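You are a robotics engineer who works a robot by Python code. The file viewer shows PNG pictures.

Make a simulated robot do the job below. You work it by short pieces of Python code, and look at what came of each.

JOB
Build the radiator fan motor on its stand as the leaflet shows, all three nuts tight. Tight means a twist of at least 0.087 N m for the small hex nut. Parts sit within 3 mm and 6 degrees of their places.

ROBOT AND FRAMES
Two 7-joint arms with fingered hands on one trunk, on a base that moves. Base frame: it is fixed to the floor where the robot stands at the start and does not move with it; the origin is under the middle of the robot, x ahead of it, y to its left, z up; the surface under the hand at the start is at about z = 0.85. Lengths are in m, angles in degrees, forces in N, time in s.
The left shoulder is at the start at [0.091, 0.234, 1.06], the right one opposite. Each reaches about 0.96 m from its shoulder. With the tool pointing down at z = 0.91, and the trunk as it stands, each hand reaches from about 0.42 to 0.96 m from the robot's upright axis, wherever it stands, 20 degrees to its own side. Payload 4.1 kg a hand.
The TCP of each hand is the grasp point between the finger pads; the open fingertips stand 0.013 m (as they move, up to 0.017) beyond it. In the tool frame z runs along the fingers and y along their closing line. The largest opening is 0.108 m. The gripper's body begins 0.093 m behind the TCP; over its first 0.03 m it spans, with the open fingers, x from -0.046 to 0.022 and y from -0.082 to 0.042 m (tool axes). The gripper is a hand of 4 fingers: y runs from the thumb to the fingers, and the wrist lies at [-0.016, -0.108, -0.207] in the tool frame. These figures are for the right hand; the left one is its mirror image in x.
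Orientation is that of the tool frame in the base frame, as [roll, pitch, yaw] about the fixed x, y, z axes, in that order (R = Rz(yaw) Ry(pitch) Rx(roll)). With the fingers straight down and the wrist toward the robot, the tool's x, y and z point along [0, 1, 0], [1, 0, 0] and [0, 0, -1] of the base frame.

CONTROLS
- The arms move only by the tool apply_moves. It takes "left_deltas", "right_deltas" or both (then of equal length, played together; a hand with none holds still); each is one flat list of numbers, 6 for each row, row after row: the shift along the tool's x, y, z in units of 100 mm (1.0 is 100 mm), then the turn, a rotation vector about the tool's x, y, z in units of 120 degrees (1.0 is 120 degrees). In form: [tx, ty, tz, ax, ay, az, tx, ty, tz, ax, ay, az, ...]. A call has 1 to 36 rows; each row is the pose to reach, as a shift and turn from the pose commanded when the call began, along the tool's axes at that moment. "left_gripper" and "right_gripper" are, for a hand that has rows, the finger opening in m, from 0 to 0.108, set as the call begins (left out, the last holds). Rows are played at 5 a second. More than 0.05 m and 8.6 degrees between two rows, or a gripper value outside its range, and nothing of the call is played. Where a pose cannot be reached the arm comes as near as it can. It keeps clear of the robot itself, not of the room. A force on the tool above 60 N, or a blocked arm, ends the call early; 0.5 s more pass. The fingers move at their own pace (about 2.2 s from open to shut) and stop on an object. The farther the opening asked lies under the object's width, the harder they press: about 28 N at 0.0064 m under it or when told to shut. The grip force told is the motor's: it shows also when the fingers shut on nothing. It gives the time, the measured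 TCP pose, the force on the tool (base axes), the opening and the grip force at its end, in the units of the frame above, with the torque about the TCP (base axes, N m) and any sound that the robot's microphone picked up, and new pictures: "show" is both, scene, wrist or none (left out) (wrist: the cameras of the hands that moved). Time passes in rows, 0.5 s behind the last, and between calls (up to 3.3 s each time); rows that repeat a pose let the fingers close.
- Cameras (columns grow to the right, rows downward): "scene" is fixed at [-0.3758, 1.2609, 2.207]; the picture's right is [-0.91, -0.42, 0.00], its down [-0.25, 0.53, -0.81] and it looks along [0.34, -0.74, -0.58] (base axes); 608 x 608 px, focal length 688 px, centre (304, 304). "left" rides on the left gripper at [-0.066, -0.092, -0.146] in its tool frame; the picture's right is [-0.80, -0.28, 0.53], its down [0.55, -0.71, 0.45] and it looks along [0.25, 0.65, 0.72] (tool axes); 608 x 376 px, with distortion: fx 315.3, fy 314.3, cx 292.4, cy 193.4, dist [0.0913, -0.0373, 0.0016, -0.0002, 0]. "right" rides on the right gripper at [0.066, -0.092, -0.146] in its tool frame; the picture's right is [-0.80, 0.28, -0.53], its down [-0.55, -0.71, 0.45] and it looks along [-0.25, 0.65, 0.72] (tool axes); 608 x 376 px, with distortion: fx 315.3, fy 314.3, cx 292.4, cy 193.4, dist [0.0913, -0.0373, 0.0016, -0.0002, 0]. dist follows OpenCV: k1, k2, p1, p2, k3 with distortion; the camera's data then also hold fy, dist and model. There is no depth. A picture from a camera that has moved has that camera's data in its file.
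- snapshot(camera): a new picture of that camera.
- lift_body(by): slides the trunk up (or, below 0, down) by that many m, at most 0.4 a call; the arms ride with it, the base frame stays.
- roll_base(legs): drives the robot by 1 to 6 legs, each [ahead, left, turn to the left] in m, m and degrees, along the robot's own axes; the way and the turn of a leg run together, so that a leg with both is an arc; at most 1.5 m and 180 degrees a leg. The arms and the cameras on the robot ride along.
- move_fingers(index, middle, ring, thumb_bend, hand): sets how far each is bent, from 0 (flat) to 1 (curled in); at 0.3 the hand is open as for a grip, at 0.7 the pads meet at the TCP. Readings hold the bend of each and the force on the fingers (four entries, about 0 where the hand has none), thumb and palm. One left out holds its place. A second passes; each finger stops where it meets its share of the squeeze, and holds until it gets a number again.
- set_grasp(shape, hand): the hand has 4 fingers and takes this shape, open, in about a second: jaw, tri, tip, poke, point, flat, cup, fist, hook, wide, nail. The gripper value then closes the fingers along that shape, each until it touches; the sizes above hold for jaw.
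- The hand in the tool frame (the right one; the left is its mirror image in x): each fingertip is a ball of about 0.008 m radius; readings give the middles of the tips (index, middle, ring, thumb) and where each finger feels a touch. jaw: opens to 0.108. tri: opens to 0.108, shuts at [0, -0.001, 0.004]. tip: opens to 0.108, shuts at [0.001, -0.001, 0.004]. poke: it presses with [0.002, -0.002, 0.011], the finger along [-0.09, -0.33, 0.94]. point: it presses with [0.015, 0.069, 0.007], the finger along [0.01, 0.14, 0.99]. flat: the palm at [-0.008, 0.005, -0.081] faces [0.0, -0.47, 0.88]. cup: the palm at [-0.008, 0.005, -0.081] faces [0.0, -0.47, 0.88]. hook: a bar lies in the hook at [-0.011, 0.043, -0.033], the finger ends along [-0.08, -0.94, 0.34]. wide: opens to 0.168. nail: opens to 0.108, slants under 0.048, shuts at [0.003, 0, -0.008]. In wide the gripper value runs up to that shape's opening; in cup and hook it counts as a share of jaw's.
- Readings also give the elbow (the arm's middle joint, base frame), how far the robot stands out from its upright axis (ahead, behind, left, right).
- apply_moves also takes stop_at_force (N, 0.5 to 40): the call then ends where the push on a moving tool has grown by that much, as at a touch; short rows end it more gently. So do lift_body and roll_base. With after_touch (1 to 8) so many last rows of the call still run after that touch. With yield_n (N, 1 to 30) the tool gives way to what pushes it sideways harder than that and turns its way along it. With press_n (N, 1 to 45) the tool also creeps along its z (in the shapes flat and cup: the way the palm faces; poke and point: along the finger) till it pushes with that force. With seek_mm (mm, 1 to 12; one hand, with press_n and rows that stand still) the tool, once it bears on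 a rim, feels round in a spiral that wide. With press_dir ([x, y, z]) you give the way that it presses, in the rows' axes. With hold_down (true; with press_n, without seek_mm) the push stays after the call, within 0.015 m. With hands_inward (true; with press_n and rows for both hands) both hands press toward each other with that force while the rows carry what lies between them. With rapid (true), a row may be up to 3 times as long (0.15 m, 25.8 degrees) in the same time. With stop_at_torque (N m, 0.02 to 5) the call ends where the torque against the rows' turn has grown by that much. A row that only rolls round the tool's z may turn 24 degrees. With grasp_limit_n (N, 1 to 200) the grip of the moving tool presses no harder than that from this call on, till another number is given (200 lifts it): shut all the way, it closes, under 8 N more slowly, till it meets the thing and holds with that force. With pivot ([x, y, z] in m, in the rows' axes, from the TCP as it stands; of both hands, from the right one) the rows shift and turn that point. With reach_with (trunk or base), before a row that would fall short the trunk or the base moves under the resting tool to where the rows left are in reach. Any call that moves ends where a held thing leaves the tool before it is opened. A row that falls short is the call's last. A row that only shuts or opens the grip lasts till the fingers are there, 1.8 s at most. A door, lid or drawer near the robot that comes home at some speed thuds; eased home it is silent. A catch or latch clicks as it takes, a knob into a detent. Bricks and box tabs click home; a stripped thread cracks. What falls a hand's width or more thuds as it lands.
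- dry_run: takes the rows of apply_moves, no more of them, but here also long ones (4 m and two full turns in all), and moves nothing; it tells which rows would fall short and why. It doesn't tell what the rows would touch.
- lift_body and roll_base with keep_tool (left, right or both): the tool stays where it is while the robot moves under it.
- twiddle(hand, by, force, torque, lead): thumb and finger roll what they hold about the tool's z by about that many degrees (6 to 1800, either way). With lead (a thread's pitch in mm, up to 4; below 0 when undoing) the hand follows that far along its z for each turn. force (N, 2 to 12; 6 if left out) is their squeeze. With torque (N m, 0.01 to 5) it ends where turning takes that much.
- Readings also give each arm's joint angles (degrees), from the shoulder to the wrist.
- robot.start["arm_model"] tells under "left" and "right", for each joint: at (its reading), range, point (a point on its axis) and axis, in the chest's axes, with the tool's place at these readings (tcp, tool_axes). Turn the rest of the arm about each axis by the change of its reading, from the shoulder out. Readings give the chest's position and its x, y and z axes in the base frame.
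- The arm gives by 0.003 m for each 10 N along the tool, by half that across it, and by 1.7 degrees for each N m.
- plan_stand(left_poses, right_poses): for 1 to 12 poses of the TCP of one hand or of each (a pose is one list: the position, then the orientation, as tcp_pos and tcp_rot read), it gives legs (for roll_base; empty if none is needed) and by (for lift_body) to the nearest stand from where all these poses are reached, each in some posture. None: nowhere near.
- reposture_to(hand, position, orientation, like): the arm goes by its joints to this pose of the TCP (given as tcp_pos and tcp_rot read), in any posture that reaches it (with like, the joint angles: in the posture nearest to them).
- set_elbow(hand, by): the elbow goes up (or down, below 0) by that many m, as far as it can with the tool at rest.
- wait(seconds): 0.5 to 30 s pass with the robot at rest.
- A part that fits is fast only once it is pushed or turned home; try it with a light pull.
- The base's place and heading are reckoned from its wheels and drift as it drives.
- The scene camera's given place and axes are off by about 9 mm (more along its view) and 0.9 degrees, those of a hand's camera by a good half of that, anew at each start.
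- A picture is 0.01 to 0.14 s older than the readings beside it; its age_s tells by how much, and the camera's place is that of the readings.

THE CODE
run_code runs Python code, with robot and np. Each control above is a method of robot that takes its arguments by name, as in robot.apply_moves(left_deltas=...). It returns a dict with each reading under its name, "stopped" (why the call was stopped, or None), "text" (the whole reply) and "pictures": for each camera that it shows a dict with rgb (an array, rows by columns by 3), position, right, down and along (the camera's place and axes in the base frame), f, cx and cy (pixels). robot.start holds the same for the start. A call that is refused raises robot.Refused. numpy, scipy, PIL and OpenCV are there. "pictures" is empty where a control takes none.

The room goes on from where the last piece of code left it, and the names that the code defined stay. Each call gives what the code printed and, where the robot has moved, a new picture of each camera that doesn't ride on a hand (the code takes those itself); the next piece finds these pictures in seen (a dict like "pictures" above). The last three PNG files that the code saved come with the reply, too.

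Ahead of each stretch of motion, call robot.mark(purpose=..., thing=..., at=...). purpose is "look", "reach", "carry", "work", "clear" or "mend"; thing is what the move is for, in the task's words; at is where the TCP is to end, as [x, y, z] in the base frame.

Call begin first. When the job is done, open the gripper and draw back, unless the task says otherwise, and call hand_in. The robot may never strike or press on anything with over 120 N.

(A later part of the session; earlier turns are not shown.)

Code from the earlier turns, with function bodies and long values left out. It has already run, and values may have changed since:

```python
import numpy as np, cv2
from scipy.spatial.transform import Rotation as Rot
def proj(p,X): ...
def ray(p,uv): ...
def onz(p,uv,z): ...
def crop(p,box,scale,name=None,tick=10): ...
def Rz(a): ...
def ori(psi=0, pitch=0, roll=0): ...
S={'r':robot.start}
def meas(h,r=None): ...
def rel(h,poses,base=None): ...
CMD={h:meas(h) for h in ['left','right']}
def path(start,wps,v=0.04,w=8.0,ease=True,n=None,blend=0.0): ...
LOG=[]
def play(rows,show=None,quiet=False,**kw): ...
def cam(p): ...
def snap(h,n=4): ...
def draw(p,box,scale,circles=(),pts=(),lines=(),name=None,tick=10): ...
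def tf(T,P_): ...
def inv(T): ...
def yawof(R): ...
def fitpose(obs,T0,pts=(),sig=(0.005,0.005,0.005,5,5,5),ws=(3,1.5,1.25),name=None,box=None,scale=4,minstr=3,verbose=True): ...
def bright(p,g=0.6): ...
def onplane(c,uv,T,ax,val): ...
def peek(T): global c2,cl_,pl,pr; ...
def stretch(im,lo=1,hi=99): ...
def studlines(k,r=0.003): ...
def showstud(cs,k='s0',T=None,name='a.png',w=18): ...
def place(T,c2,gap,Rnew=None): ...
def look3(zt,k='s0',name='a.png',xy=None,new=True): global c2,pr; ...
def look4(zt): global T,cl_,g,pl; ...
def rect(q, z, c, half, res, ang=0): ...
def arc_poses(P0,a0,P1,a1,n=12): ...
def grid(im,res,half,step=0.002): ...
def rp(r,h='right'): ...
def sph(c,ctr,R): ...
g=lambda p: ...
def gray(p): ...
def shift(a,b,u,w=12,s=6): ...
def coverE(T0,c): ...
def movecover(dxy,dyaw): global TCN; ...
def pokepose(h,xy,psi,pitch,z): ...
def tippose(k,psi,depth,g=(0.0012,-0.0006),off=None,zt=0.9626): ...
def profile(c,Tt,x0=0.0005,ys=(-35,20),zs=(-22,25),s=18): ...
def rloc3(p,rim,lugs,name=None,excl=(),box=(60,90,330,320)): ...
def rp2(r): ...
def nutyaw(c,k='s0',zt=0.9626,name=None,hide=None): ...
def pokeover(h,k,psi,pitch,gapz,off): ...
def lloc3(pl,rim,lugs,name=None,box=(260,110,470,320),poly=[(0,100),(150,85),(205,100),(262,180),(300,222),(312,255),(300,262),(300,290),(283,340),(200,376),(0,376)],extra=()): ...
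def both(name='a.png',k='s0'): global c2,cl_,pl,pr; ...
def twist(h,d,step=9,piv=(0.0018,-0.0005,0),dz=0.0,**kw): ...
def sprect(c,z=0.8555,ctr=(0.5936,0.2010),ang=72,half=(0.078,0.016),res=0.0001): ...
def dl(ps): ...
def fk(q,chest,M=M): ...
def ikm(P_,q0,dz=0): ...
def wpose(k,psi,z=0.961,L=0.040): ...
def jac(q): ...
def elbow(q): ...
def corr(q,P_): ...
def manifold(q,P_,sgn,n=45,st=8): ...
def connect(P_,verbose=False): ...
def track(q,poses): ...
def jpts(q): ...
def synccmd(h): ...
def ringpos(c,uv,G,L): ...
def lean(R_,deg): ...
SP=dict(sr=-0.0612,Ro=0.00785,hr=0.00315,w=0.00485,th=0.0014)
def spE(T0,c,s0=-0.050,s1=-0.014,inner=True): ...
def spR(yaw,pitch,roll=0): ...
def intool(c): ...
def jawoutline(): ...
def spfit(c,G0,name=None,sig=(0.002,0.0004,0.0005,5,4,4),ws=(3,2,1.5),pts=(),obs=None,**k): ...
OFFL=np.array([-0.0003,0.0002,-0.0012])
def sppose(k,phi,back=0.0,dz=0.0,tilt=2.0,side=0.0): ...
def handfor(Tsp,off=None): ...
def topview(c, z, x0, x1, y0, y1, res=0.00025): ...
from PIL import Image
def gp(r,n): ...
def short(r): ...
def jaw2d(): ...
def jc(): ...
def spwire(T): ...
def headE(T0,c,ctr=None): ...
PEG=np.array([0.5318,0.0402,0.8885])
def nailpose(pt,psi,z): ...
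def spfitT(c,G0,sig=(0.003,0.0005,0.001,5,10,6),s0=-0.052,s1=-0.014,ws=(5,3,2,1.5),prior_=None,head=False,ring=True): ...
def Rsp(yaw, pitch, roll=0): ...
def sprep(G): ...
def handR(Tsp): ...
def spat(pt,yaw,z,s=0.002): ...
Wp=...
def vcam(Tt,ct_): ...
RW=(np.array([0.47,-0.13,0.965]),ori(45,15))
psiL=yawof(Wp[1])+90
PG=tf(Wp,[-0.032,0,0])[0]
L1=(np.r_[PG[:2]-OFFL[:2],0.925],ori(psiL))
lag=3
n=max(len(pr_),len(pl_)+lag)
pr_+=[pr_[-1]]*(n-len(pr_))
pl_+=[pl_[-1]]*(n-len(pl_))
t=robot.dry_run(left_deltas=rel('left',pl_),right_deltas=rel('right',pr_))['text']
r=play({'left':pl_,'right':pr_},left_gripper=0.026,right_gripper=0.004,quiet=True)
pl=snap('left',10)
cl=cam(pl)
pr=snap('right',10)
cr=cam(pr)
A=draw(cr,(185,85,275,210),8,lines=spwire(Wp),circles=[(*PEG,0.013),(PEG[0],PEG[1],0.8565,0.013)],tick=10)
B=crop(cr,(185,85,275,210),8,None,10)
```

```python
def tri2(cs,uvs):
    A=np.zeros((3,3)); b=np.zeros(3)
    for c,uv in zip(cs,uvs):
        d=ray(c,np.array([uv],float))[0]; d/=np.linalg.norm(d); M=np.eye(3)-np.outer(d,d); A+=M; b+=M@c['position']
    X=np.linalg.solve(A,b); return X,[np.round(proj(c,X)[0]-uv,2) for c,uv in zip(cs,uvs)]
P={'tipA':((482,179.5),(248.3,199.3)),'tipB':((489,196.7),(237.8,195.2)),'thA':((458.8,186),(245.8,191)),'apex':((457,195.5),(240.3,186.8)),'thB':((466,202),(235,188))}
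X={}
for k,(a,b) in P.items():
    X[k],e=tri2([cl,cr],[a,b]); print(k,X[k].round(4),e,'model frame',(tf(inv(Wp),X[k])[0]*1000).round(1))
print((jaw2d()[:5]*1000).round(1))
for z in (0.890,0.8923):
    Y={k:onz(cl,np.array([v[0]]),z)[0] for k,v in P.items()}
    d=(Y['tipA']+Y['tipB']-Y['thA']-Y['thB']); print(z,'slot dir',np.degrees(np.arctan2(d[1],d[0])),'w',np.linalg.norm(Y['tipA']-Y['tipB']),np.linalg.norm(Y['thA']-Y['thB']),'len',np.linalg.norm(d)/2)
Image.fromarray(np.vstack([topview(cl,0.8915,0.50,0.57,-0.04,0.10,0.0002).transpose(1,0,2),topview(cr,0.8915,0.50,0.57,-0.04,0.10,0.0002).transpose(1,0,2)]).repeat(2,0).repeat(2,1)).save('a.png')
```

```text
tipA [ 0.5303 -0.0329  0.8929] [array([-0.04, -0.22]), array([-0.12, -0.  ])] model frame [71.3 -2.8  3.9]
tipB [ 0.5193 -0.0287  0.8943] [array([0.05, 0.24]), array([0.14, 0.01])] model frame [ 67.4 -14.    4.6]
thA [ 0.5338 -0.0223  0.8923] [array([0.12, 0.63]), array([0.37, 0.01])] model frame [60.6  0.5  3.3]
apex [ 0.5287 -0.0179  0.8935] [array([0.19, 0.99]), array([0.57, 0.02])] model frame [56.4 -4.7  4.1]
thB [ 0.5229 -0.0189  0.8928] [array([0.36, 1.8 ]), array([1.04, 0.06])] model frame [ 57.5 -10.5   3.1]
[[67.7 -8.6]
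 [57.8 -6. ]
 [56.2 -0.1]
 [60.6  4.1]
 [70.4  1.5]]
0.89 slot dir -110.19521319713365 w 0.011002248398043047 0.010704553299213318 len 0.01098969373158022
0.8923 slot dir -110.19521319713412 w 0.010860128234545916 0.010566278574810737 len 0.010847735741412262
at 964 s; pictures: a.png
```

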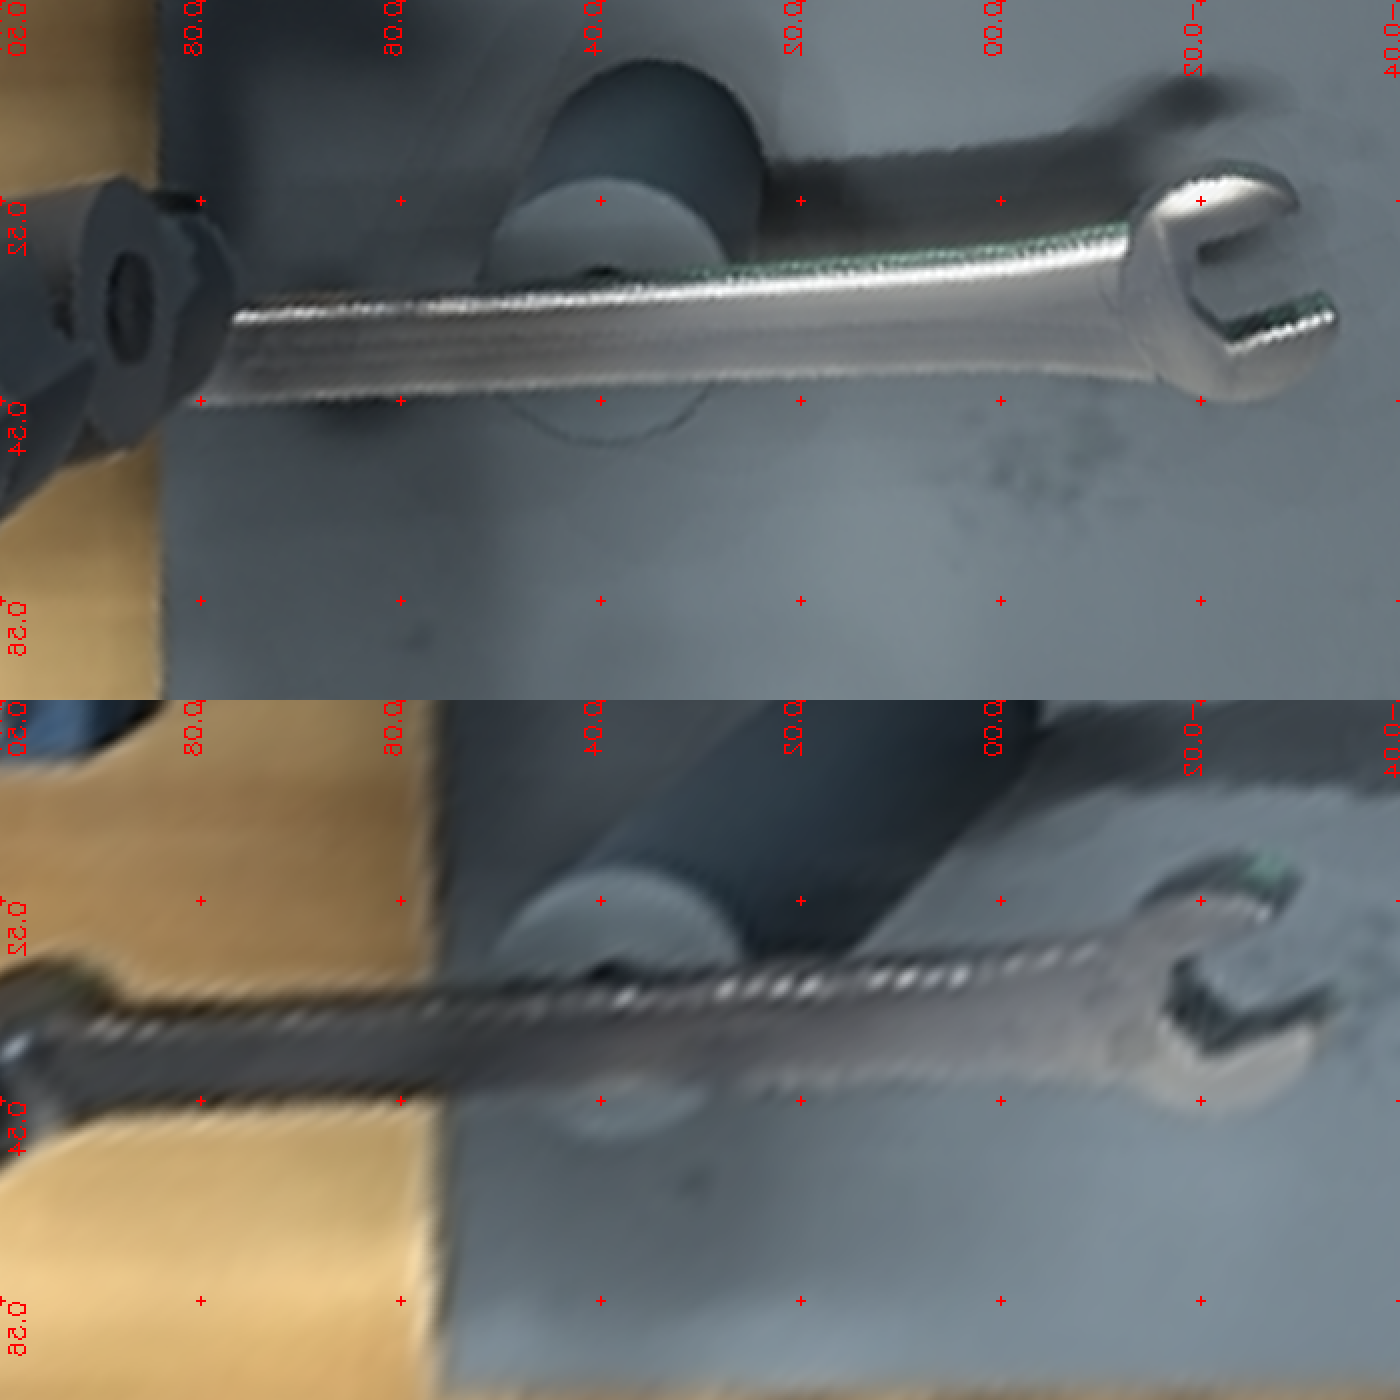

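```python
def jawpts(z=0.0021): 
    J=jaw2d(); return dict(tipB=np.r_[J[0],z],thB=np.r_[J[1],z],apex=np.r_[J[2],z],thA=np.r_[J[3],z],tipA=np.r_[J[4],z])
JP=jawpts()
pts=[(cl,JP[k],v[0]) for k,v in P.items()]+[(cr,JP[k],v[1]) for k,v in P.items()]
Wp=(np.array([0.5328,0.0385,0.8908]),Rz(-93.7))
for it in range(2): Wp=fitpose([(cl,spE(Wp,cl,-0.036,0.03)[-2:]),(cr,spE(Wp,cr,-0.05,-0.016,inner=False)[-2:])],(Wp[0],Rz(yawof(Wp[1]))),pts=pts,sig=(0.002,0.002,0.001,0.3,0.3,3),ws=(2,1.5),minstr=3)
PG=tf(Wp,[-0.032,0,0])[0]; print(PG, tf(inv(cl['T']),PG))
psiL=yawof(Wp[1])+90
dv=cl['T'][0]-meas('left',S['r'])[0]; print('vis-reading now',dv*1000)
L2=(np.r_[PG[:2]-OFFL[:2],PG[2]+0.0037+0.0012-0.0003],ori(psiL))
L2=(L2[0]+L2[1][:,1]*0.0007,L2[1])
r=play({'left':path(CMD['left'],[L2],v=0.008,w=5)},quiet=True,left_gripper=0.02); rp(r,'left'); print(L2[0])
pl=snap('left',8); cl=cam(pl); pr=snap('right',8); cr=cam(pr)
tips=tf(cl['T'],np.array(r['left_fingertips']))
print('tips in spanner frame',(tf(inv(Wp),tips)*1000).round(1))
Image.fromarray(draw(cl,(240,130,520,320),4,lines=spwire(Wp),circles=[(*PEG,0.013)],tick=50)).save('a.png')
Image.fromarray(draw(cr,(170,85,275,210),8,lines=spwire(Wp),pts=[t for t in tips],tick=10)).save('b.png')
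```

```text
pose [0.5343 0.0382 0.8902] yaw -93.99 zaxis [0.09 0.41] n 120 med px 0.31 sd [0.12 0.11 0.19] [0.19 0.29 0.14]
pose [0.5343 0.0382 0.8901] yaw -93.99 zaxis [0.08 0.41] n 120 med px 0.33 sd [0.12 0.11 0.19] [0.19 0.29 0.14]
[0.53650523 0.07015151 0.88990516] [[-0.00189356 -0.00029846  0.03671794]]
vis-reading now [-0.03283808  0.84408773 -0.37657486]
t 965.4 stop None p [0.5394 0.0721 0.8954] psi -3.6 F [-0.3, 0.3, 0.3] T [0.02, -0.01, 0.01] open 0.0212 gf 0.2 ff [0.0, 0.0, 0.0, 0.0, 0.0, 0.0] 
   touch None tips [[-0.01, 0.0176, 0.0041], [0.0009, -0.0184, 0.0029]] gap 36.0
[0.53750354 0.06990278 0.89450516]
tips in spanner frame [[-24.2  20.2   0.6]
 [-43.6  20.1   1.3]
 [-60.5  -5.   63.9]
 [-34.9 -15.8   1.8]]
at 965 s; pictures: scene, a.png, b.png
```

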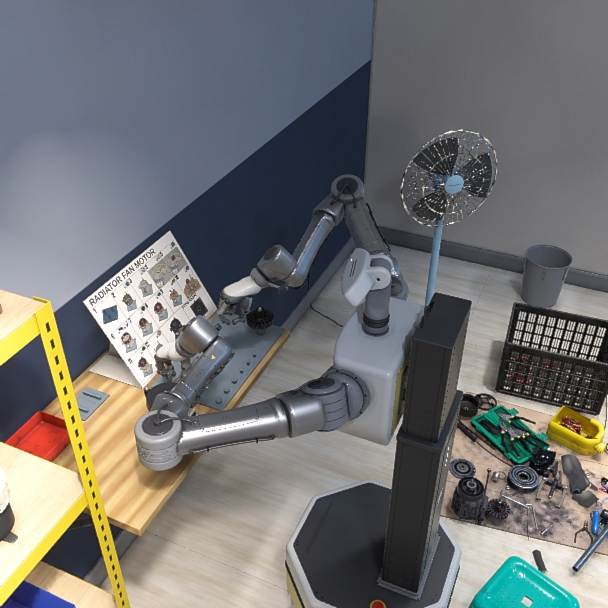

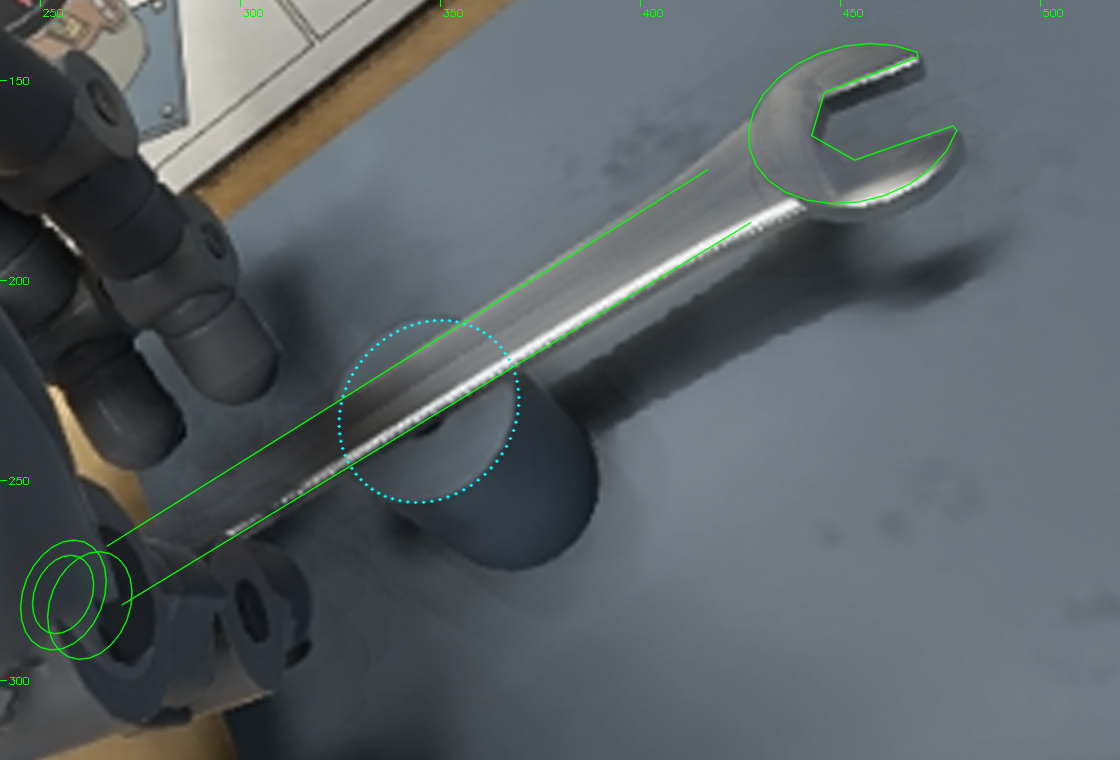

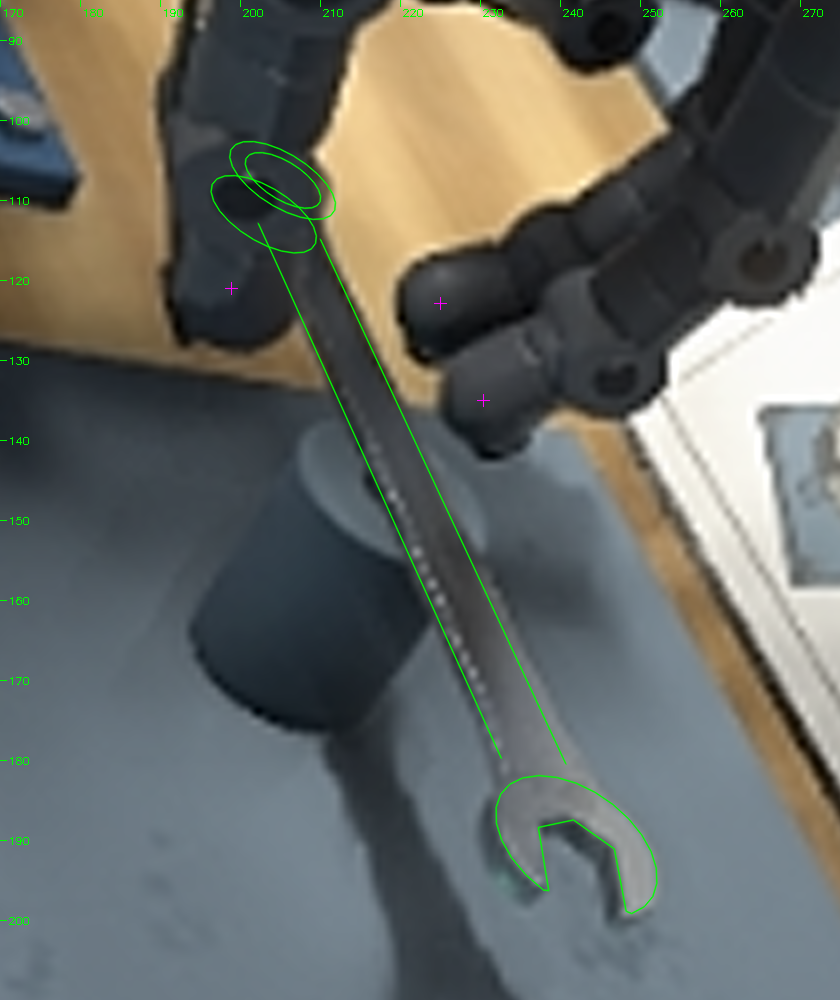

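```python
p_,R_=CMD['left']
L3=(p_-R_[:,1]*0.0017+[0,0,-0.0013],R_)
r=play({'left':[L3]*6},quiet=True,left_gripper=0.0,grasp_limit_n=8); rp(r,'left'); print(r['left_fingertips'])
pl=snap('left',6); cl=cam(pl); pr=snap('right',6); cr=cam(pr)
Image.fromarray(draw(cl,(240,110,520,300),4,lines=spwire(Wp),circles=[(*PEG,0.013)],tick=50)).save('a.png')
Image.fromarray(draw(cr,(170,85,275,210),8,lines=spwire(Wp),tick=10)).save('b.png')
```

```text
t 967.1 stop None p [0.5381 0.0716 0.8934] psi -3.6 F [0.0, 0.3, 0.3] T [0.01, 0.0, 0.02] open 0.0041 gf 0.0 ff [0.2, 0.0, 0.0, 0.1, 0.0, 0.0] 
   touch None tips [[-0.0095, 0.0068, 0.0039], [-0.0016, -0.005, 0.0015]] gap 11.8
[[-0.0095, 0.0068, 0.0039], [0.0088, 0.0047, 0.0013], [0.0265, -0.0078, -0.0652], [-0.0016, -0.005, 0.0015]]
at 967 s; pictures: scene, a.png, b.png
```

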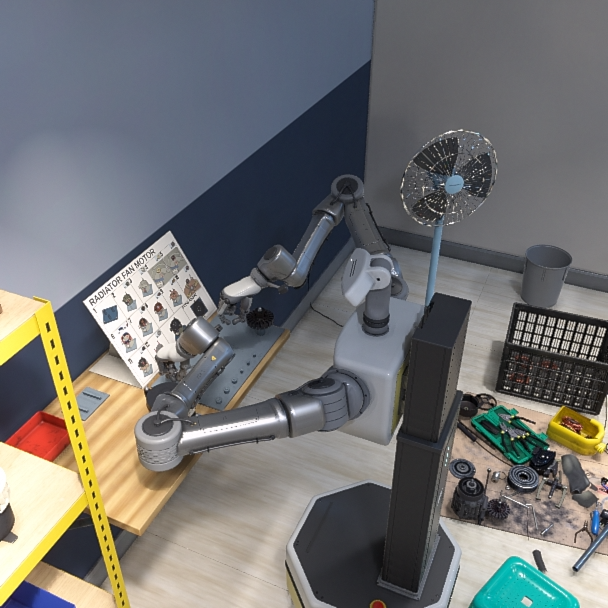

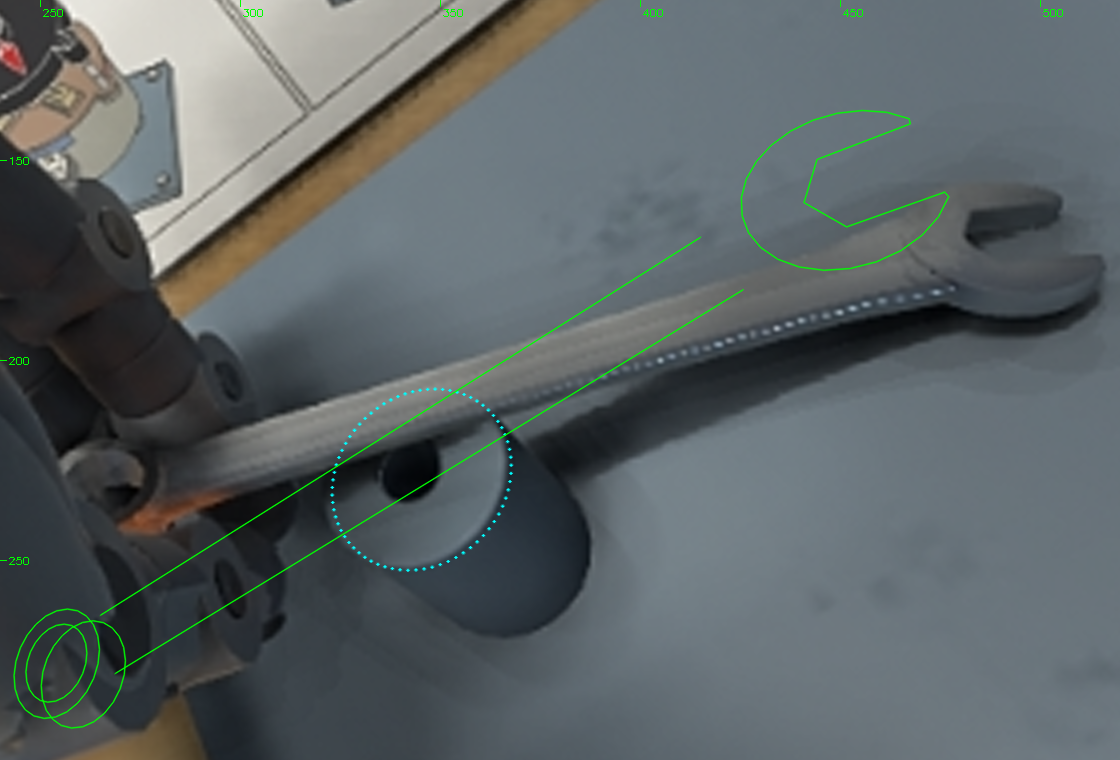

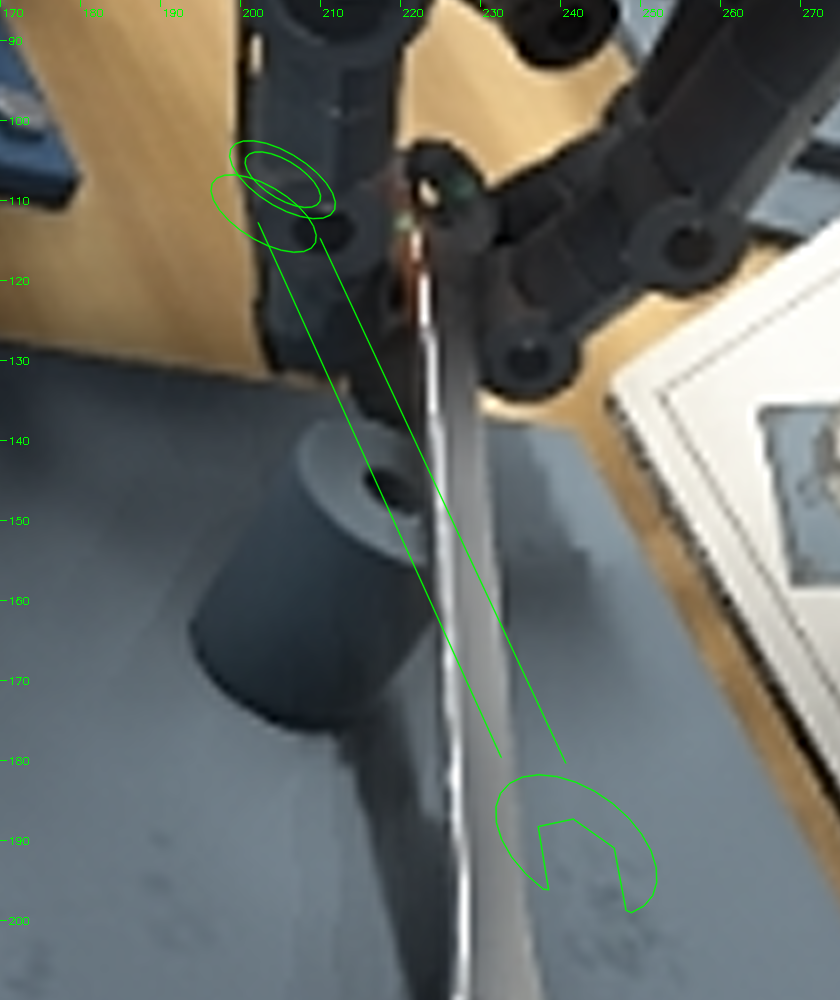

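```python
pl=snap('left',10); cl=cam(pl); pr=snap('right',10); cr=cam(pr)
Image.fromarray(bright(crop(cl,(230,120,540,300),5,None,10)) if False else crop(cl,(230,120,540,300),5,None,10)).save('a.png')
im=crop(cr,(180,85,280,260),6,None,10); g=(255*(im/255.)**0.55).astype(np.uint8)
Image.fromarray(np.hstack([im,g])).save('b.png')
print(S['r']['text'][:900])
```

```text
time_s: 967.1
left_tcp_pos: [0.5381, 0.0716, 0.8934]
left_tcp_rot: [-180.0, -0.1, 86.4]
left_force: [0.0, 0.3, 0.3]
left_mean force: [-0.09, -0.09, 0.07]
left_wrist_torque: [0.01, 0.0, 0.02]
left_opening: 0.0041
left_gripper_force: 0.0
left_shape: tri
left_bend: [0.7, 0.71, 0.99, 0.68]
left_finger forces: [0.2, 0.0, 0.0, 0.1, 0.0, 0.0]
left_fingertips: [[-0.0095, 0.0068, 0.0039], [0.0088, 0.0047, 0.0013], [0.0265, -0.0078, -0.0652], [-0.0016, -0.005, 0.0015]]
left_joint angles: [74.2, 62.5, -67.6, 135.7, 53.4, -85.6, 86.6]
left_elbow: [0.3305, 0.423, 1.0735]
right_tcp_pos: [0.4716, -0.1291, 0.965]
right_tcp_rot: [164.9, -0.5, 135.0]
right_force: [0.0, 0.0, 0.3]
right_mean force: [0.16, -0.04, -0.15]
right_wrist_torque: [-0.02, -0.05, -0.01]
right_opening: 0.0054
right_gripper_force: 0.0
right_shape: nail
right_bend: [0.73, 0.93, 0.95, 0.3]
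right_finger forces: [0.0, 0.0, 0.0, 0.1, 0.0, 0
at 967 s; pictures: a.png, b.png
```

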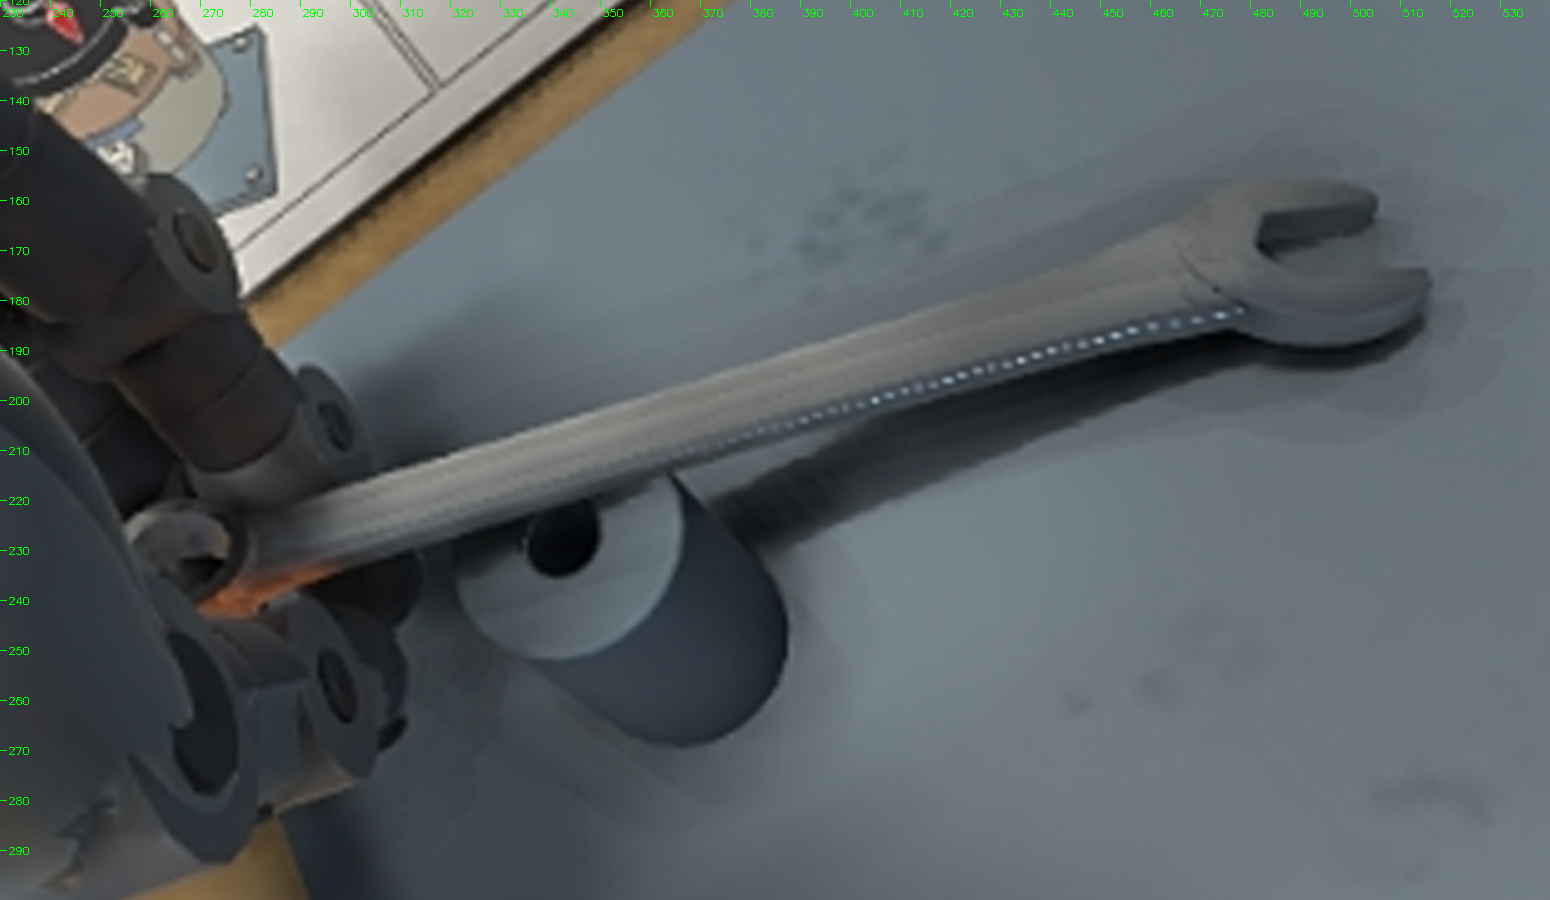

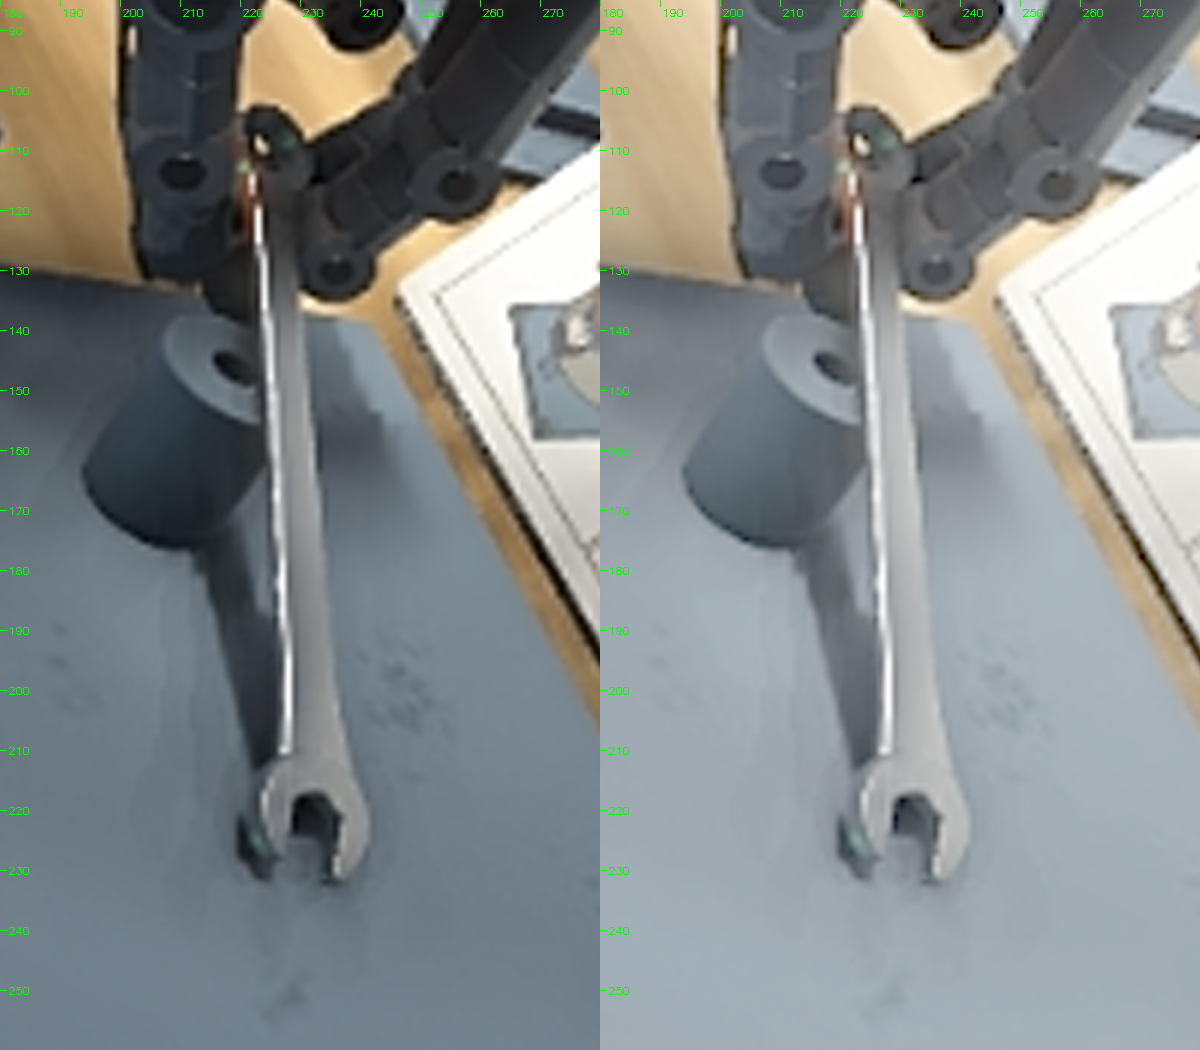

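```python
P={'tipA':((505,160.3),(235.6,231.3)),'tipB':((514.5,174),(226.6,228.2)),'thA':((482.3,162.7),(236.8,221)),'apex':((481.3,169.5),(232.8,216.8)),'thB':((490,174.7),(228.2,218.6))}
for k,(a,b) in P.items():
    X[k],e=tri2([cl,cr],[a,b]); print(k,X[k].round(4),e)
pts=[(cl,JP[k],v[0]) for k,v in P.items()]+[(cr,JP[k],v[1]) for k,v in P.items()]+[(cl,[SP['sr'],0,SP['hr']],(265.5,229.3)),(cr,[SP['sr'],0,SP['hr']],(224.5,108.5))]
Wr=(np.array([0.538,0.012,0.885]),Rz(-92)@Rot.from_euler('y',22,degrees=True).as_matrix())
Wr=fitpose([],Wr,pts=pts,sig=(0.02,0.02,0.02,20,20,20))
Wr=fitpose([(cl,spE(Wr,cl,-0.045,0.03)[-2:]),(cr,spE(Wr,cr,-0.03,0.03,inner=False)[-2:])],Wr,pts=pts,sig=(0.02,0.02,0.02,20,20,20),ws=(2,1.5))
print(Rot.from_matrix(Wr[1]).as_euler('ZYX',degrees=True))
for s in (-0.069,-0.061,-0.05,-0.04,-0.03,-0.02,-0.01,0,0.06,0.07): print(s,tf(Wr,[s,0,0])[0].round(4),'peg d',np.linalg.norm(tf(Wr,[s,0,0])[0][:2]-PEG[:2]).round(4))
tips=tf(cl['T'],np.array(S['r']['left_fingertips'])); print('tips in spanner frame',(tf(inv(Wr),tips)*1000).round(1))
Image.fromarray(draw(cl,(230,120,540,300),5,lines=spwire(Wr),tick=10)).save('a.png')
Image.fromarray(draw(cr,(180,85,280,260),6,lines=spwire(Wr),tick=10)).save('b.png')
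```

```text
tipA [ 0.5293 -0.0468  0.8589] [array([0.09, 0.25]), array([ 0.14, -0.01])]
tipB [ 0.519  -0.0434  0.8612] [array([0.22, 0.6 ]), array([ 0.34, -0.02])]
thA [ 0.533  -0.0376  0.863 ] [array([0.16, 0.45]), array([ 0.26, -0.02])]
apex [ 0.5285 -0.0338  0.8656] [array([0.27, 0.74]), array([ 0.42, -0.03])]
thB [ 0.5236 -0.0347  0.8645] [array([0.53, 1.43]), array([ 0.81, -0.06])]
pose [0.5346 0.0175 0.8876] yaw -96.11 zaxis [  3.19 -25.07] n 24 med px 0.50 sd [0.19 0.13 0.24] [0.26 0.89 0.41]
pose [0.5343 0.0172 0.8882] yaw -95.36 zaxis [  2.35 -24.52] n 155 med px 0.21 sd [0.2  0.15 0.26] [0.31 0.65 0.41]
[-95.36474004  25.0659635   -4.63879015]
-0.069 [0.5401 0.0794 0.9174] peg d 0.0401
-0.061 [0.5395 0.0722 0.914 ] peg d 0.0329
-0.05 [0.5385 0.0623 0.9094] peg d 0.0231
-0.04 [0.5377 0.0533 0.9051] peg d 0.0143
-0.03 [0.5368 0.0443 0.9009] peg d 0.0065
-0.02 [0.536  0.0352 0.8966] peg d 0.0065
-0.01 [0.5351 0.0262 0.8924] peg d 0.0144
0 [0.5343 0.0172 0.8882] peg d 0.0231
0.06 [ 0.5292 -0.0369  0.8628] peg d 0.0772
0.07 [ 0.5284 -0.0459  0.8585] peg d 0.0862
tips in spanner frame [[ -42.1    6.9  -17.8]
 [ -59.7    4.7  -23.3]
 [-103.5  -12.5   28.4]
 [ -50.    -5.   -19.8]]
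at 967 s; pictures: a.png, b.png
```

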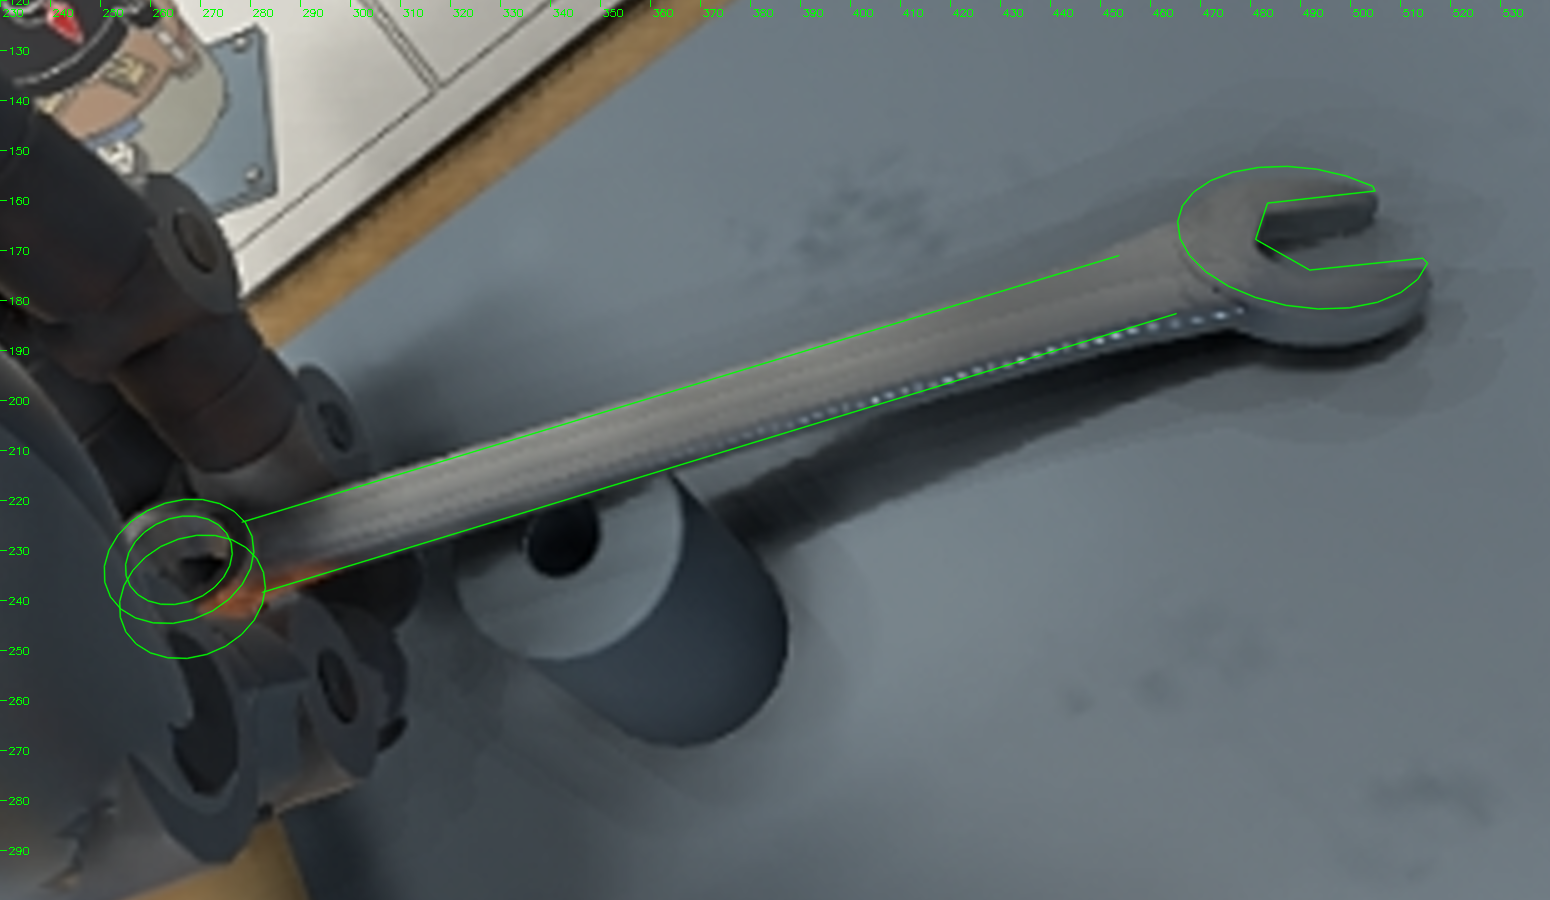

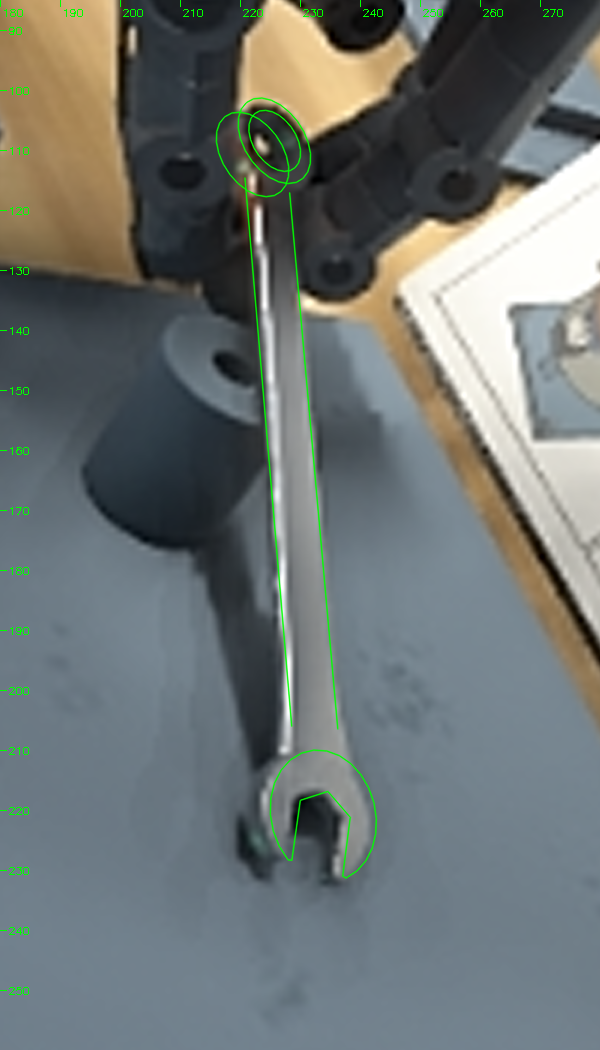

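```python
p_,R_=CMD['left']
robot.mark(purpose='mend',thing='spanner',at=[0.536,0.04,0.94])
r=play({'left':[(p_,R_)]*4},quiet=True,left_gripper=0.036); rp(r,'left')
pl=snap('left',6); cl=cam(pl); pr=snap('right',6); cr=cam(pr)
Image.fromarray(draw(cl,(230,120,560,300),4,lines=spwire(Wr),tick=10)).save('a.png')
Image.fromarray(draw(cr,(180,85,280,260),5,lines=spwire(Wr),tick=10)).save('b.png')
```

```text
t 968.8 stop None p [0.538  0.0717 0.8934] psi -3.6 F [-0.2, 1.1, -0.1] T [0.04, 0.0, -0.04] open 0.0348 gf 0.1 ff [0.1, 0.0, 0.1, 0.1, 0.0, 0.0] 
   touch None tips [[-0.009, 0.0261, 0.0043], [0.0024, -0.0257, 0.0026]] gap 51.8
at 969 s; pictures: scene, a.png, b.png
```

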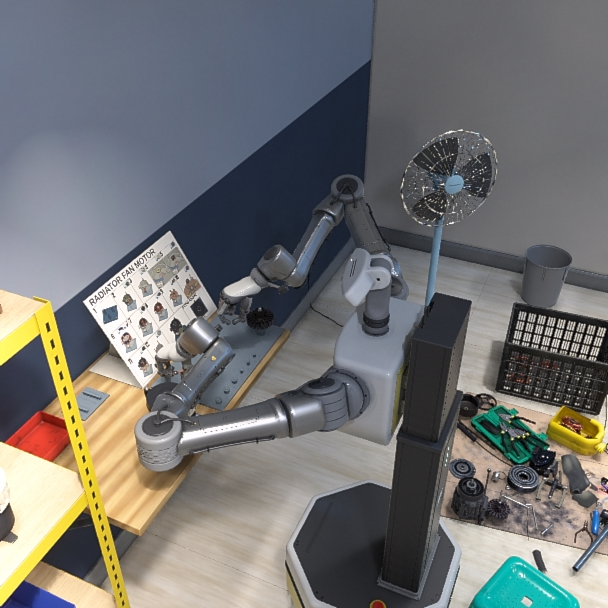

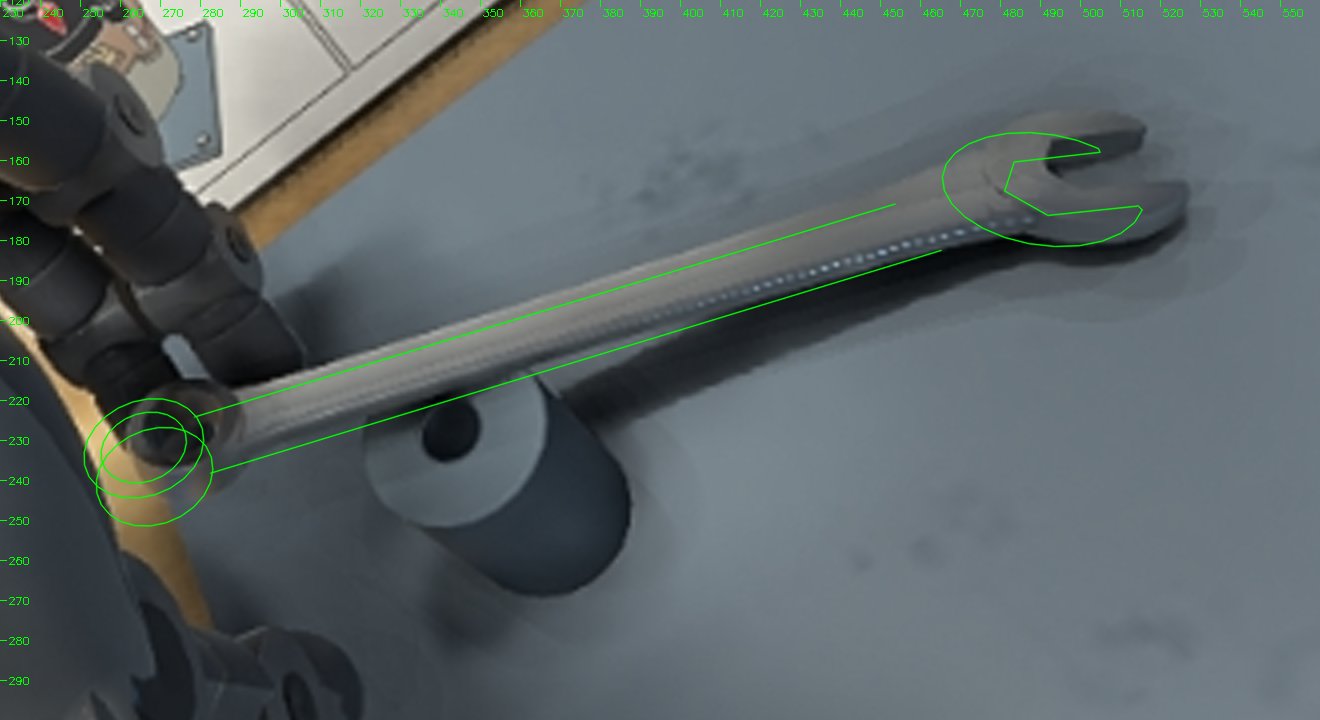

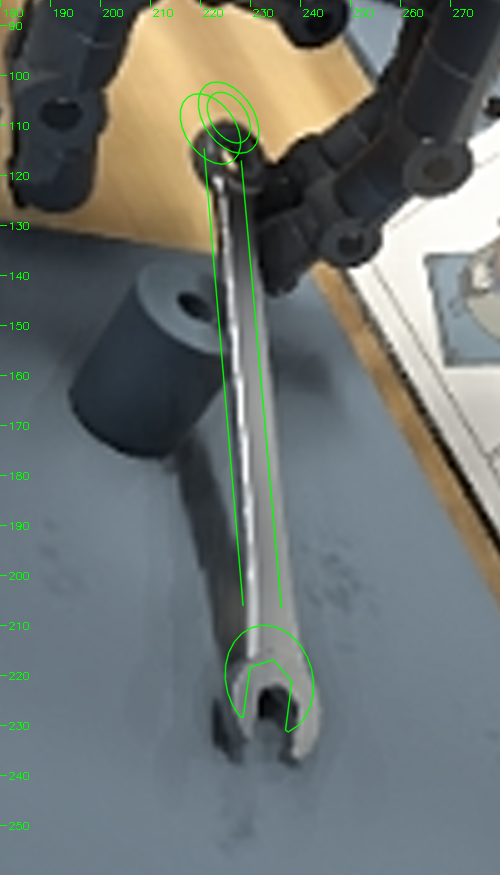

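```python
pl=snap('left',8); cl=cam(pl); pr=snap('right',8); cr=cam(pr)
Image.fromarray(crop(cl,(250,130,550,260),6,None,10)).save('a.png')
Image.fromarray(crop(cr,(200,100,260,250),8,None,10)).save('b.png')
```

```text
at 969 s; pictures: a.png, b.png
```

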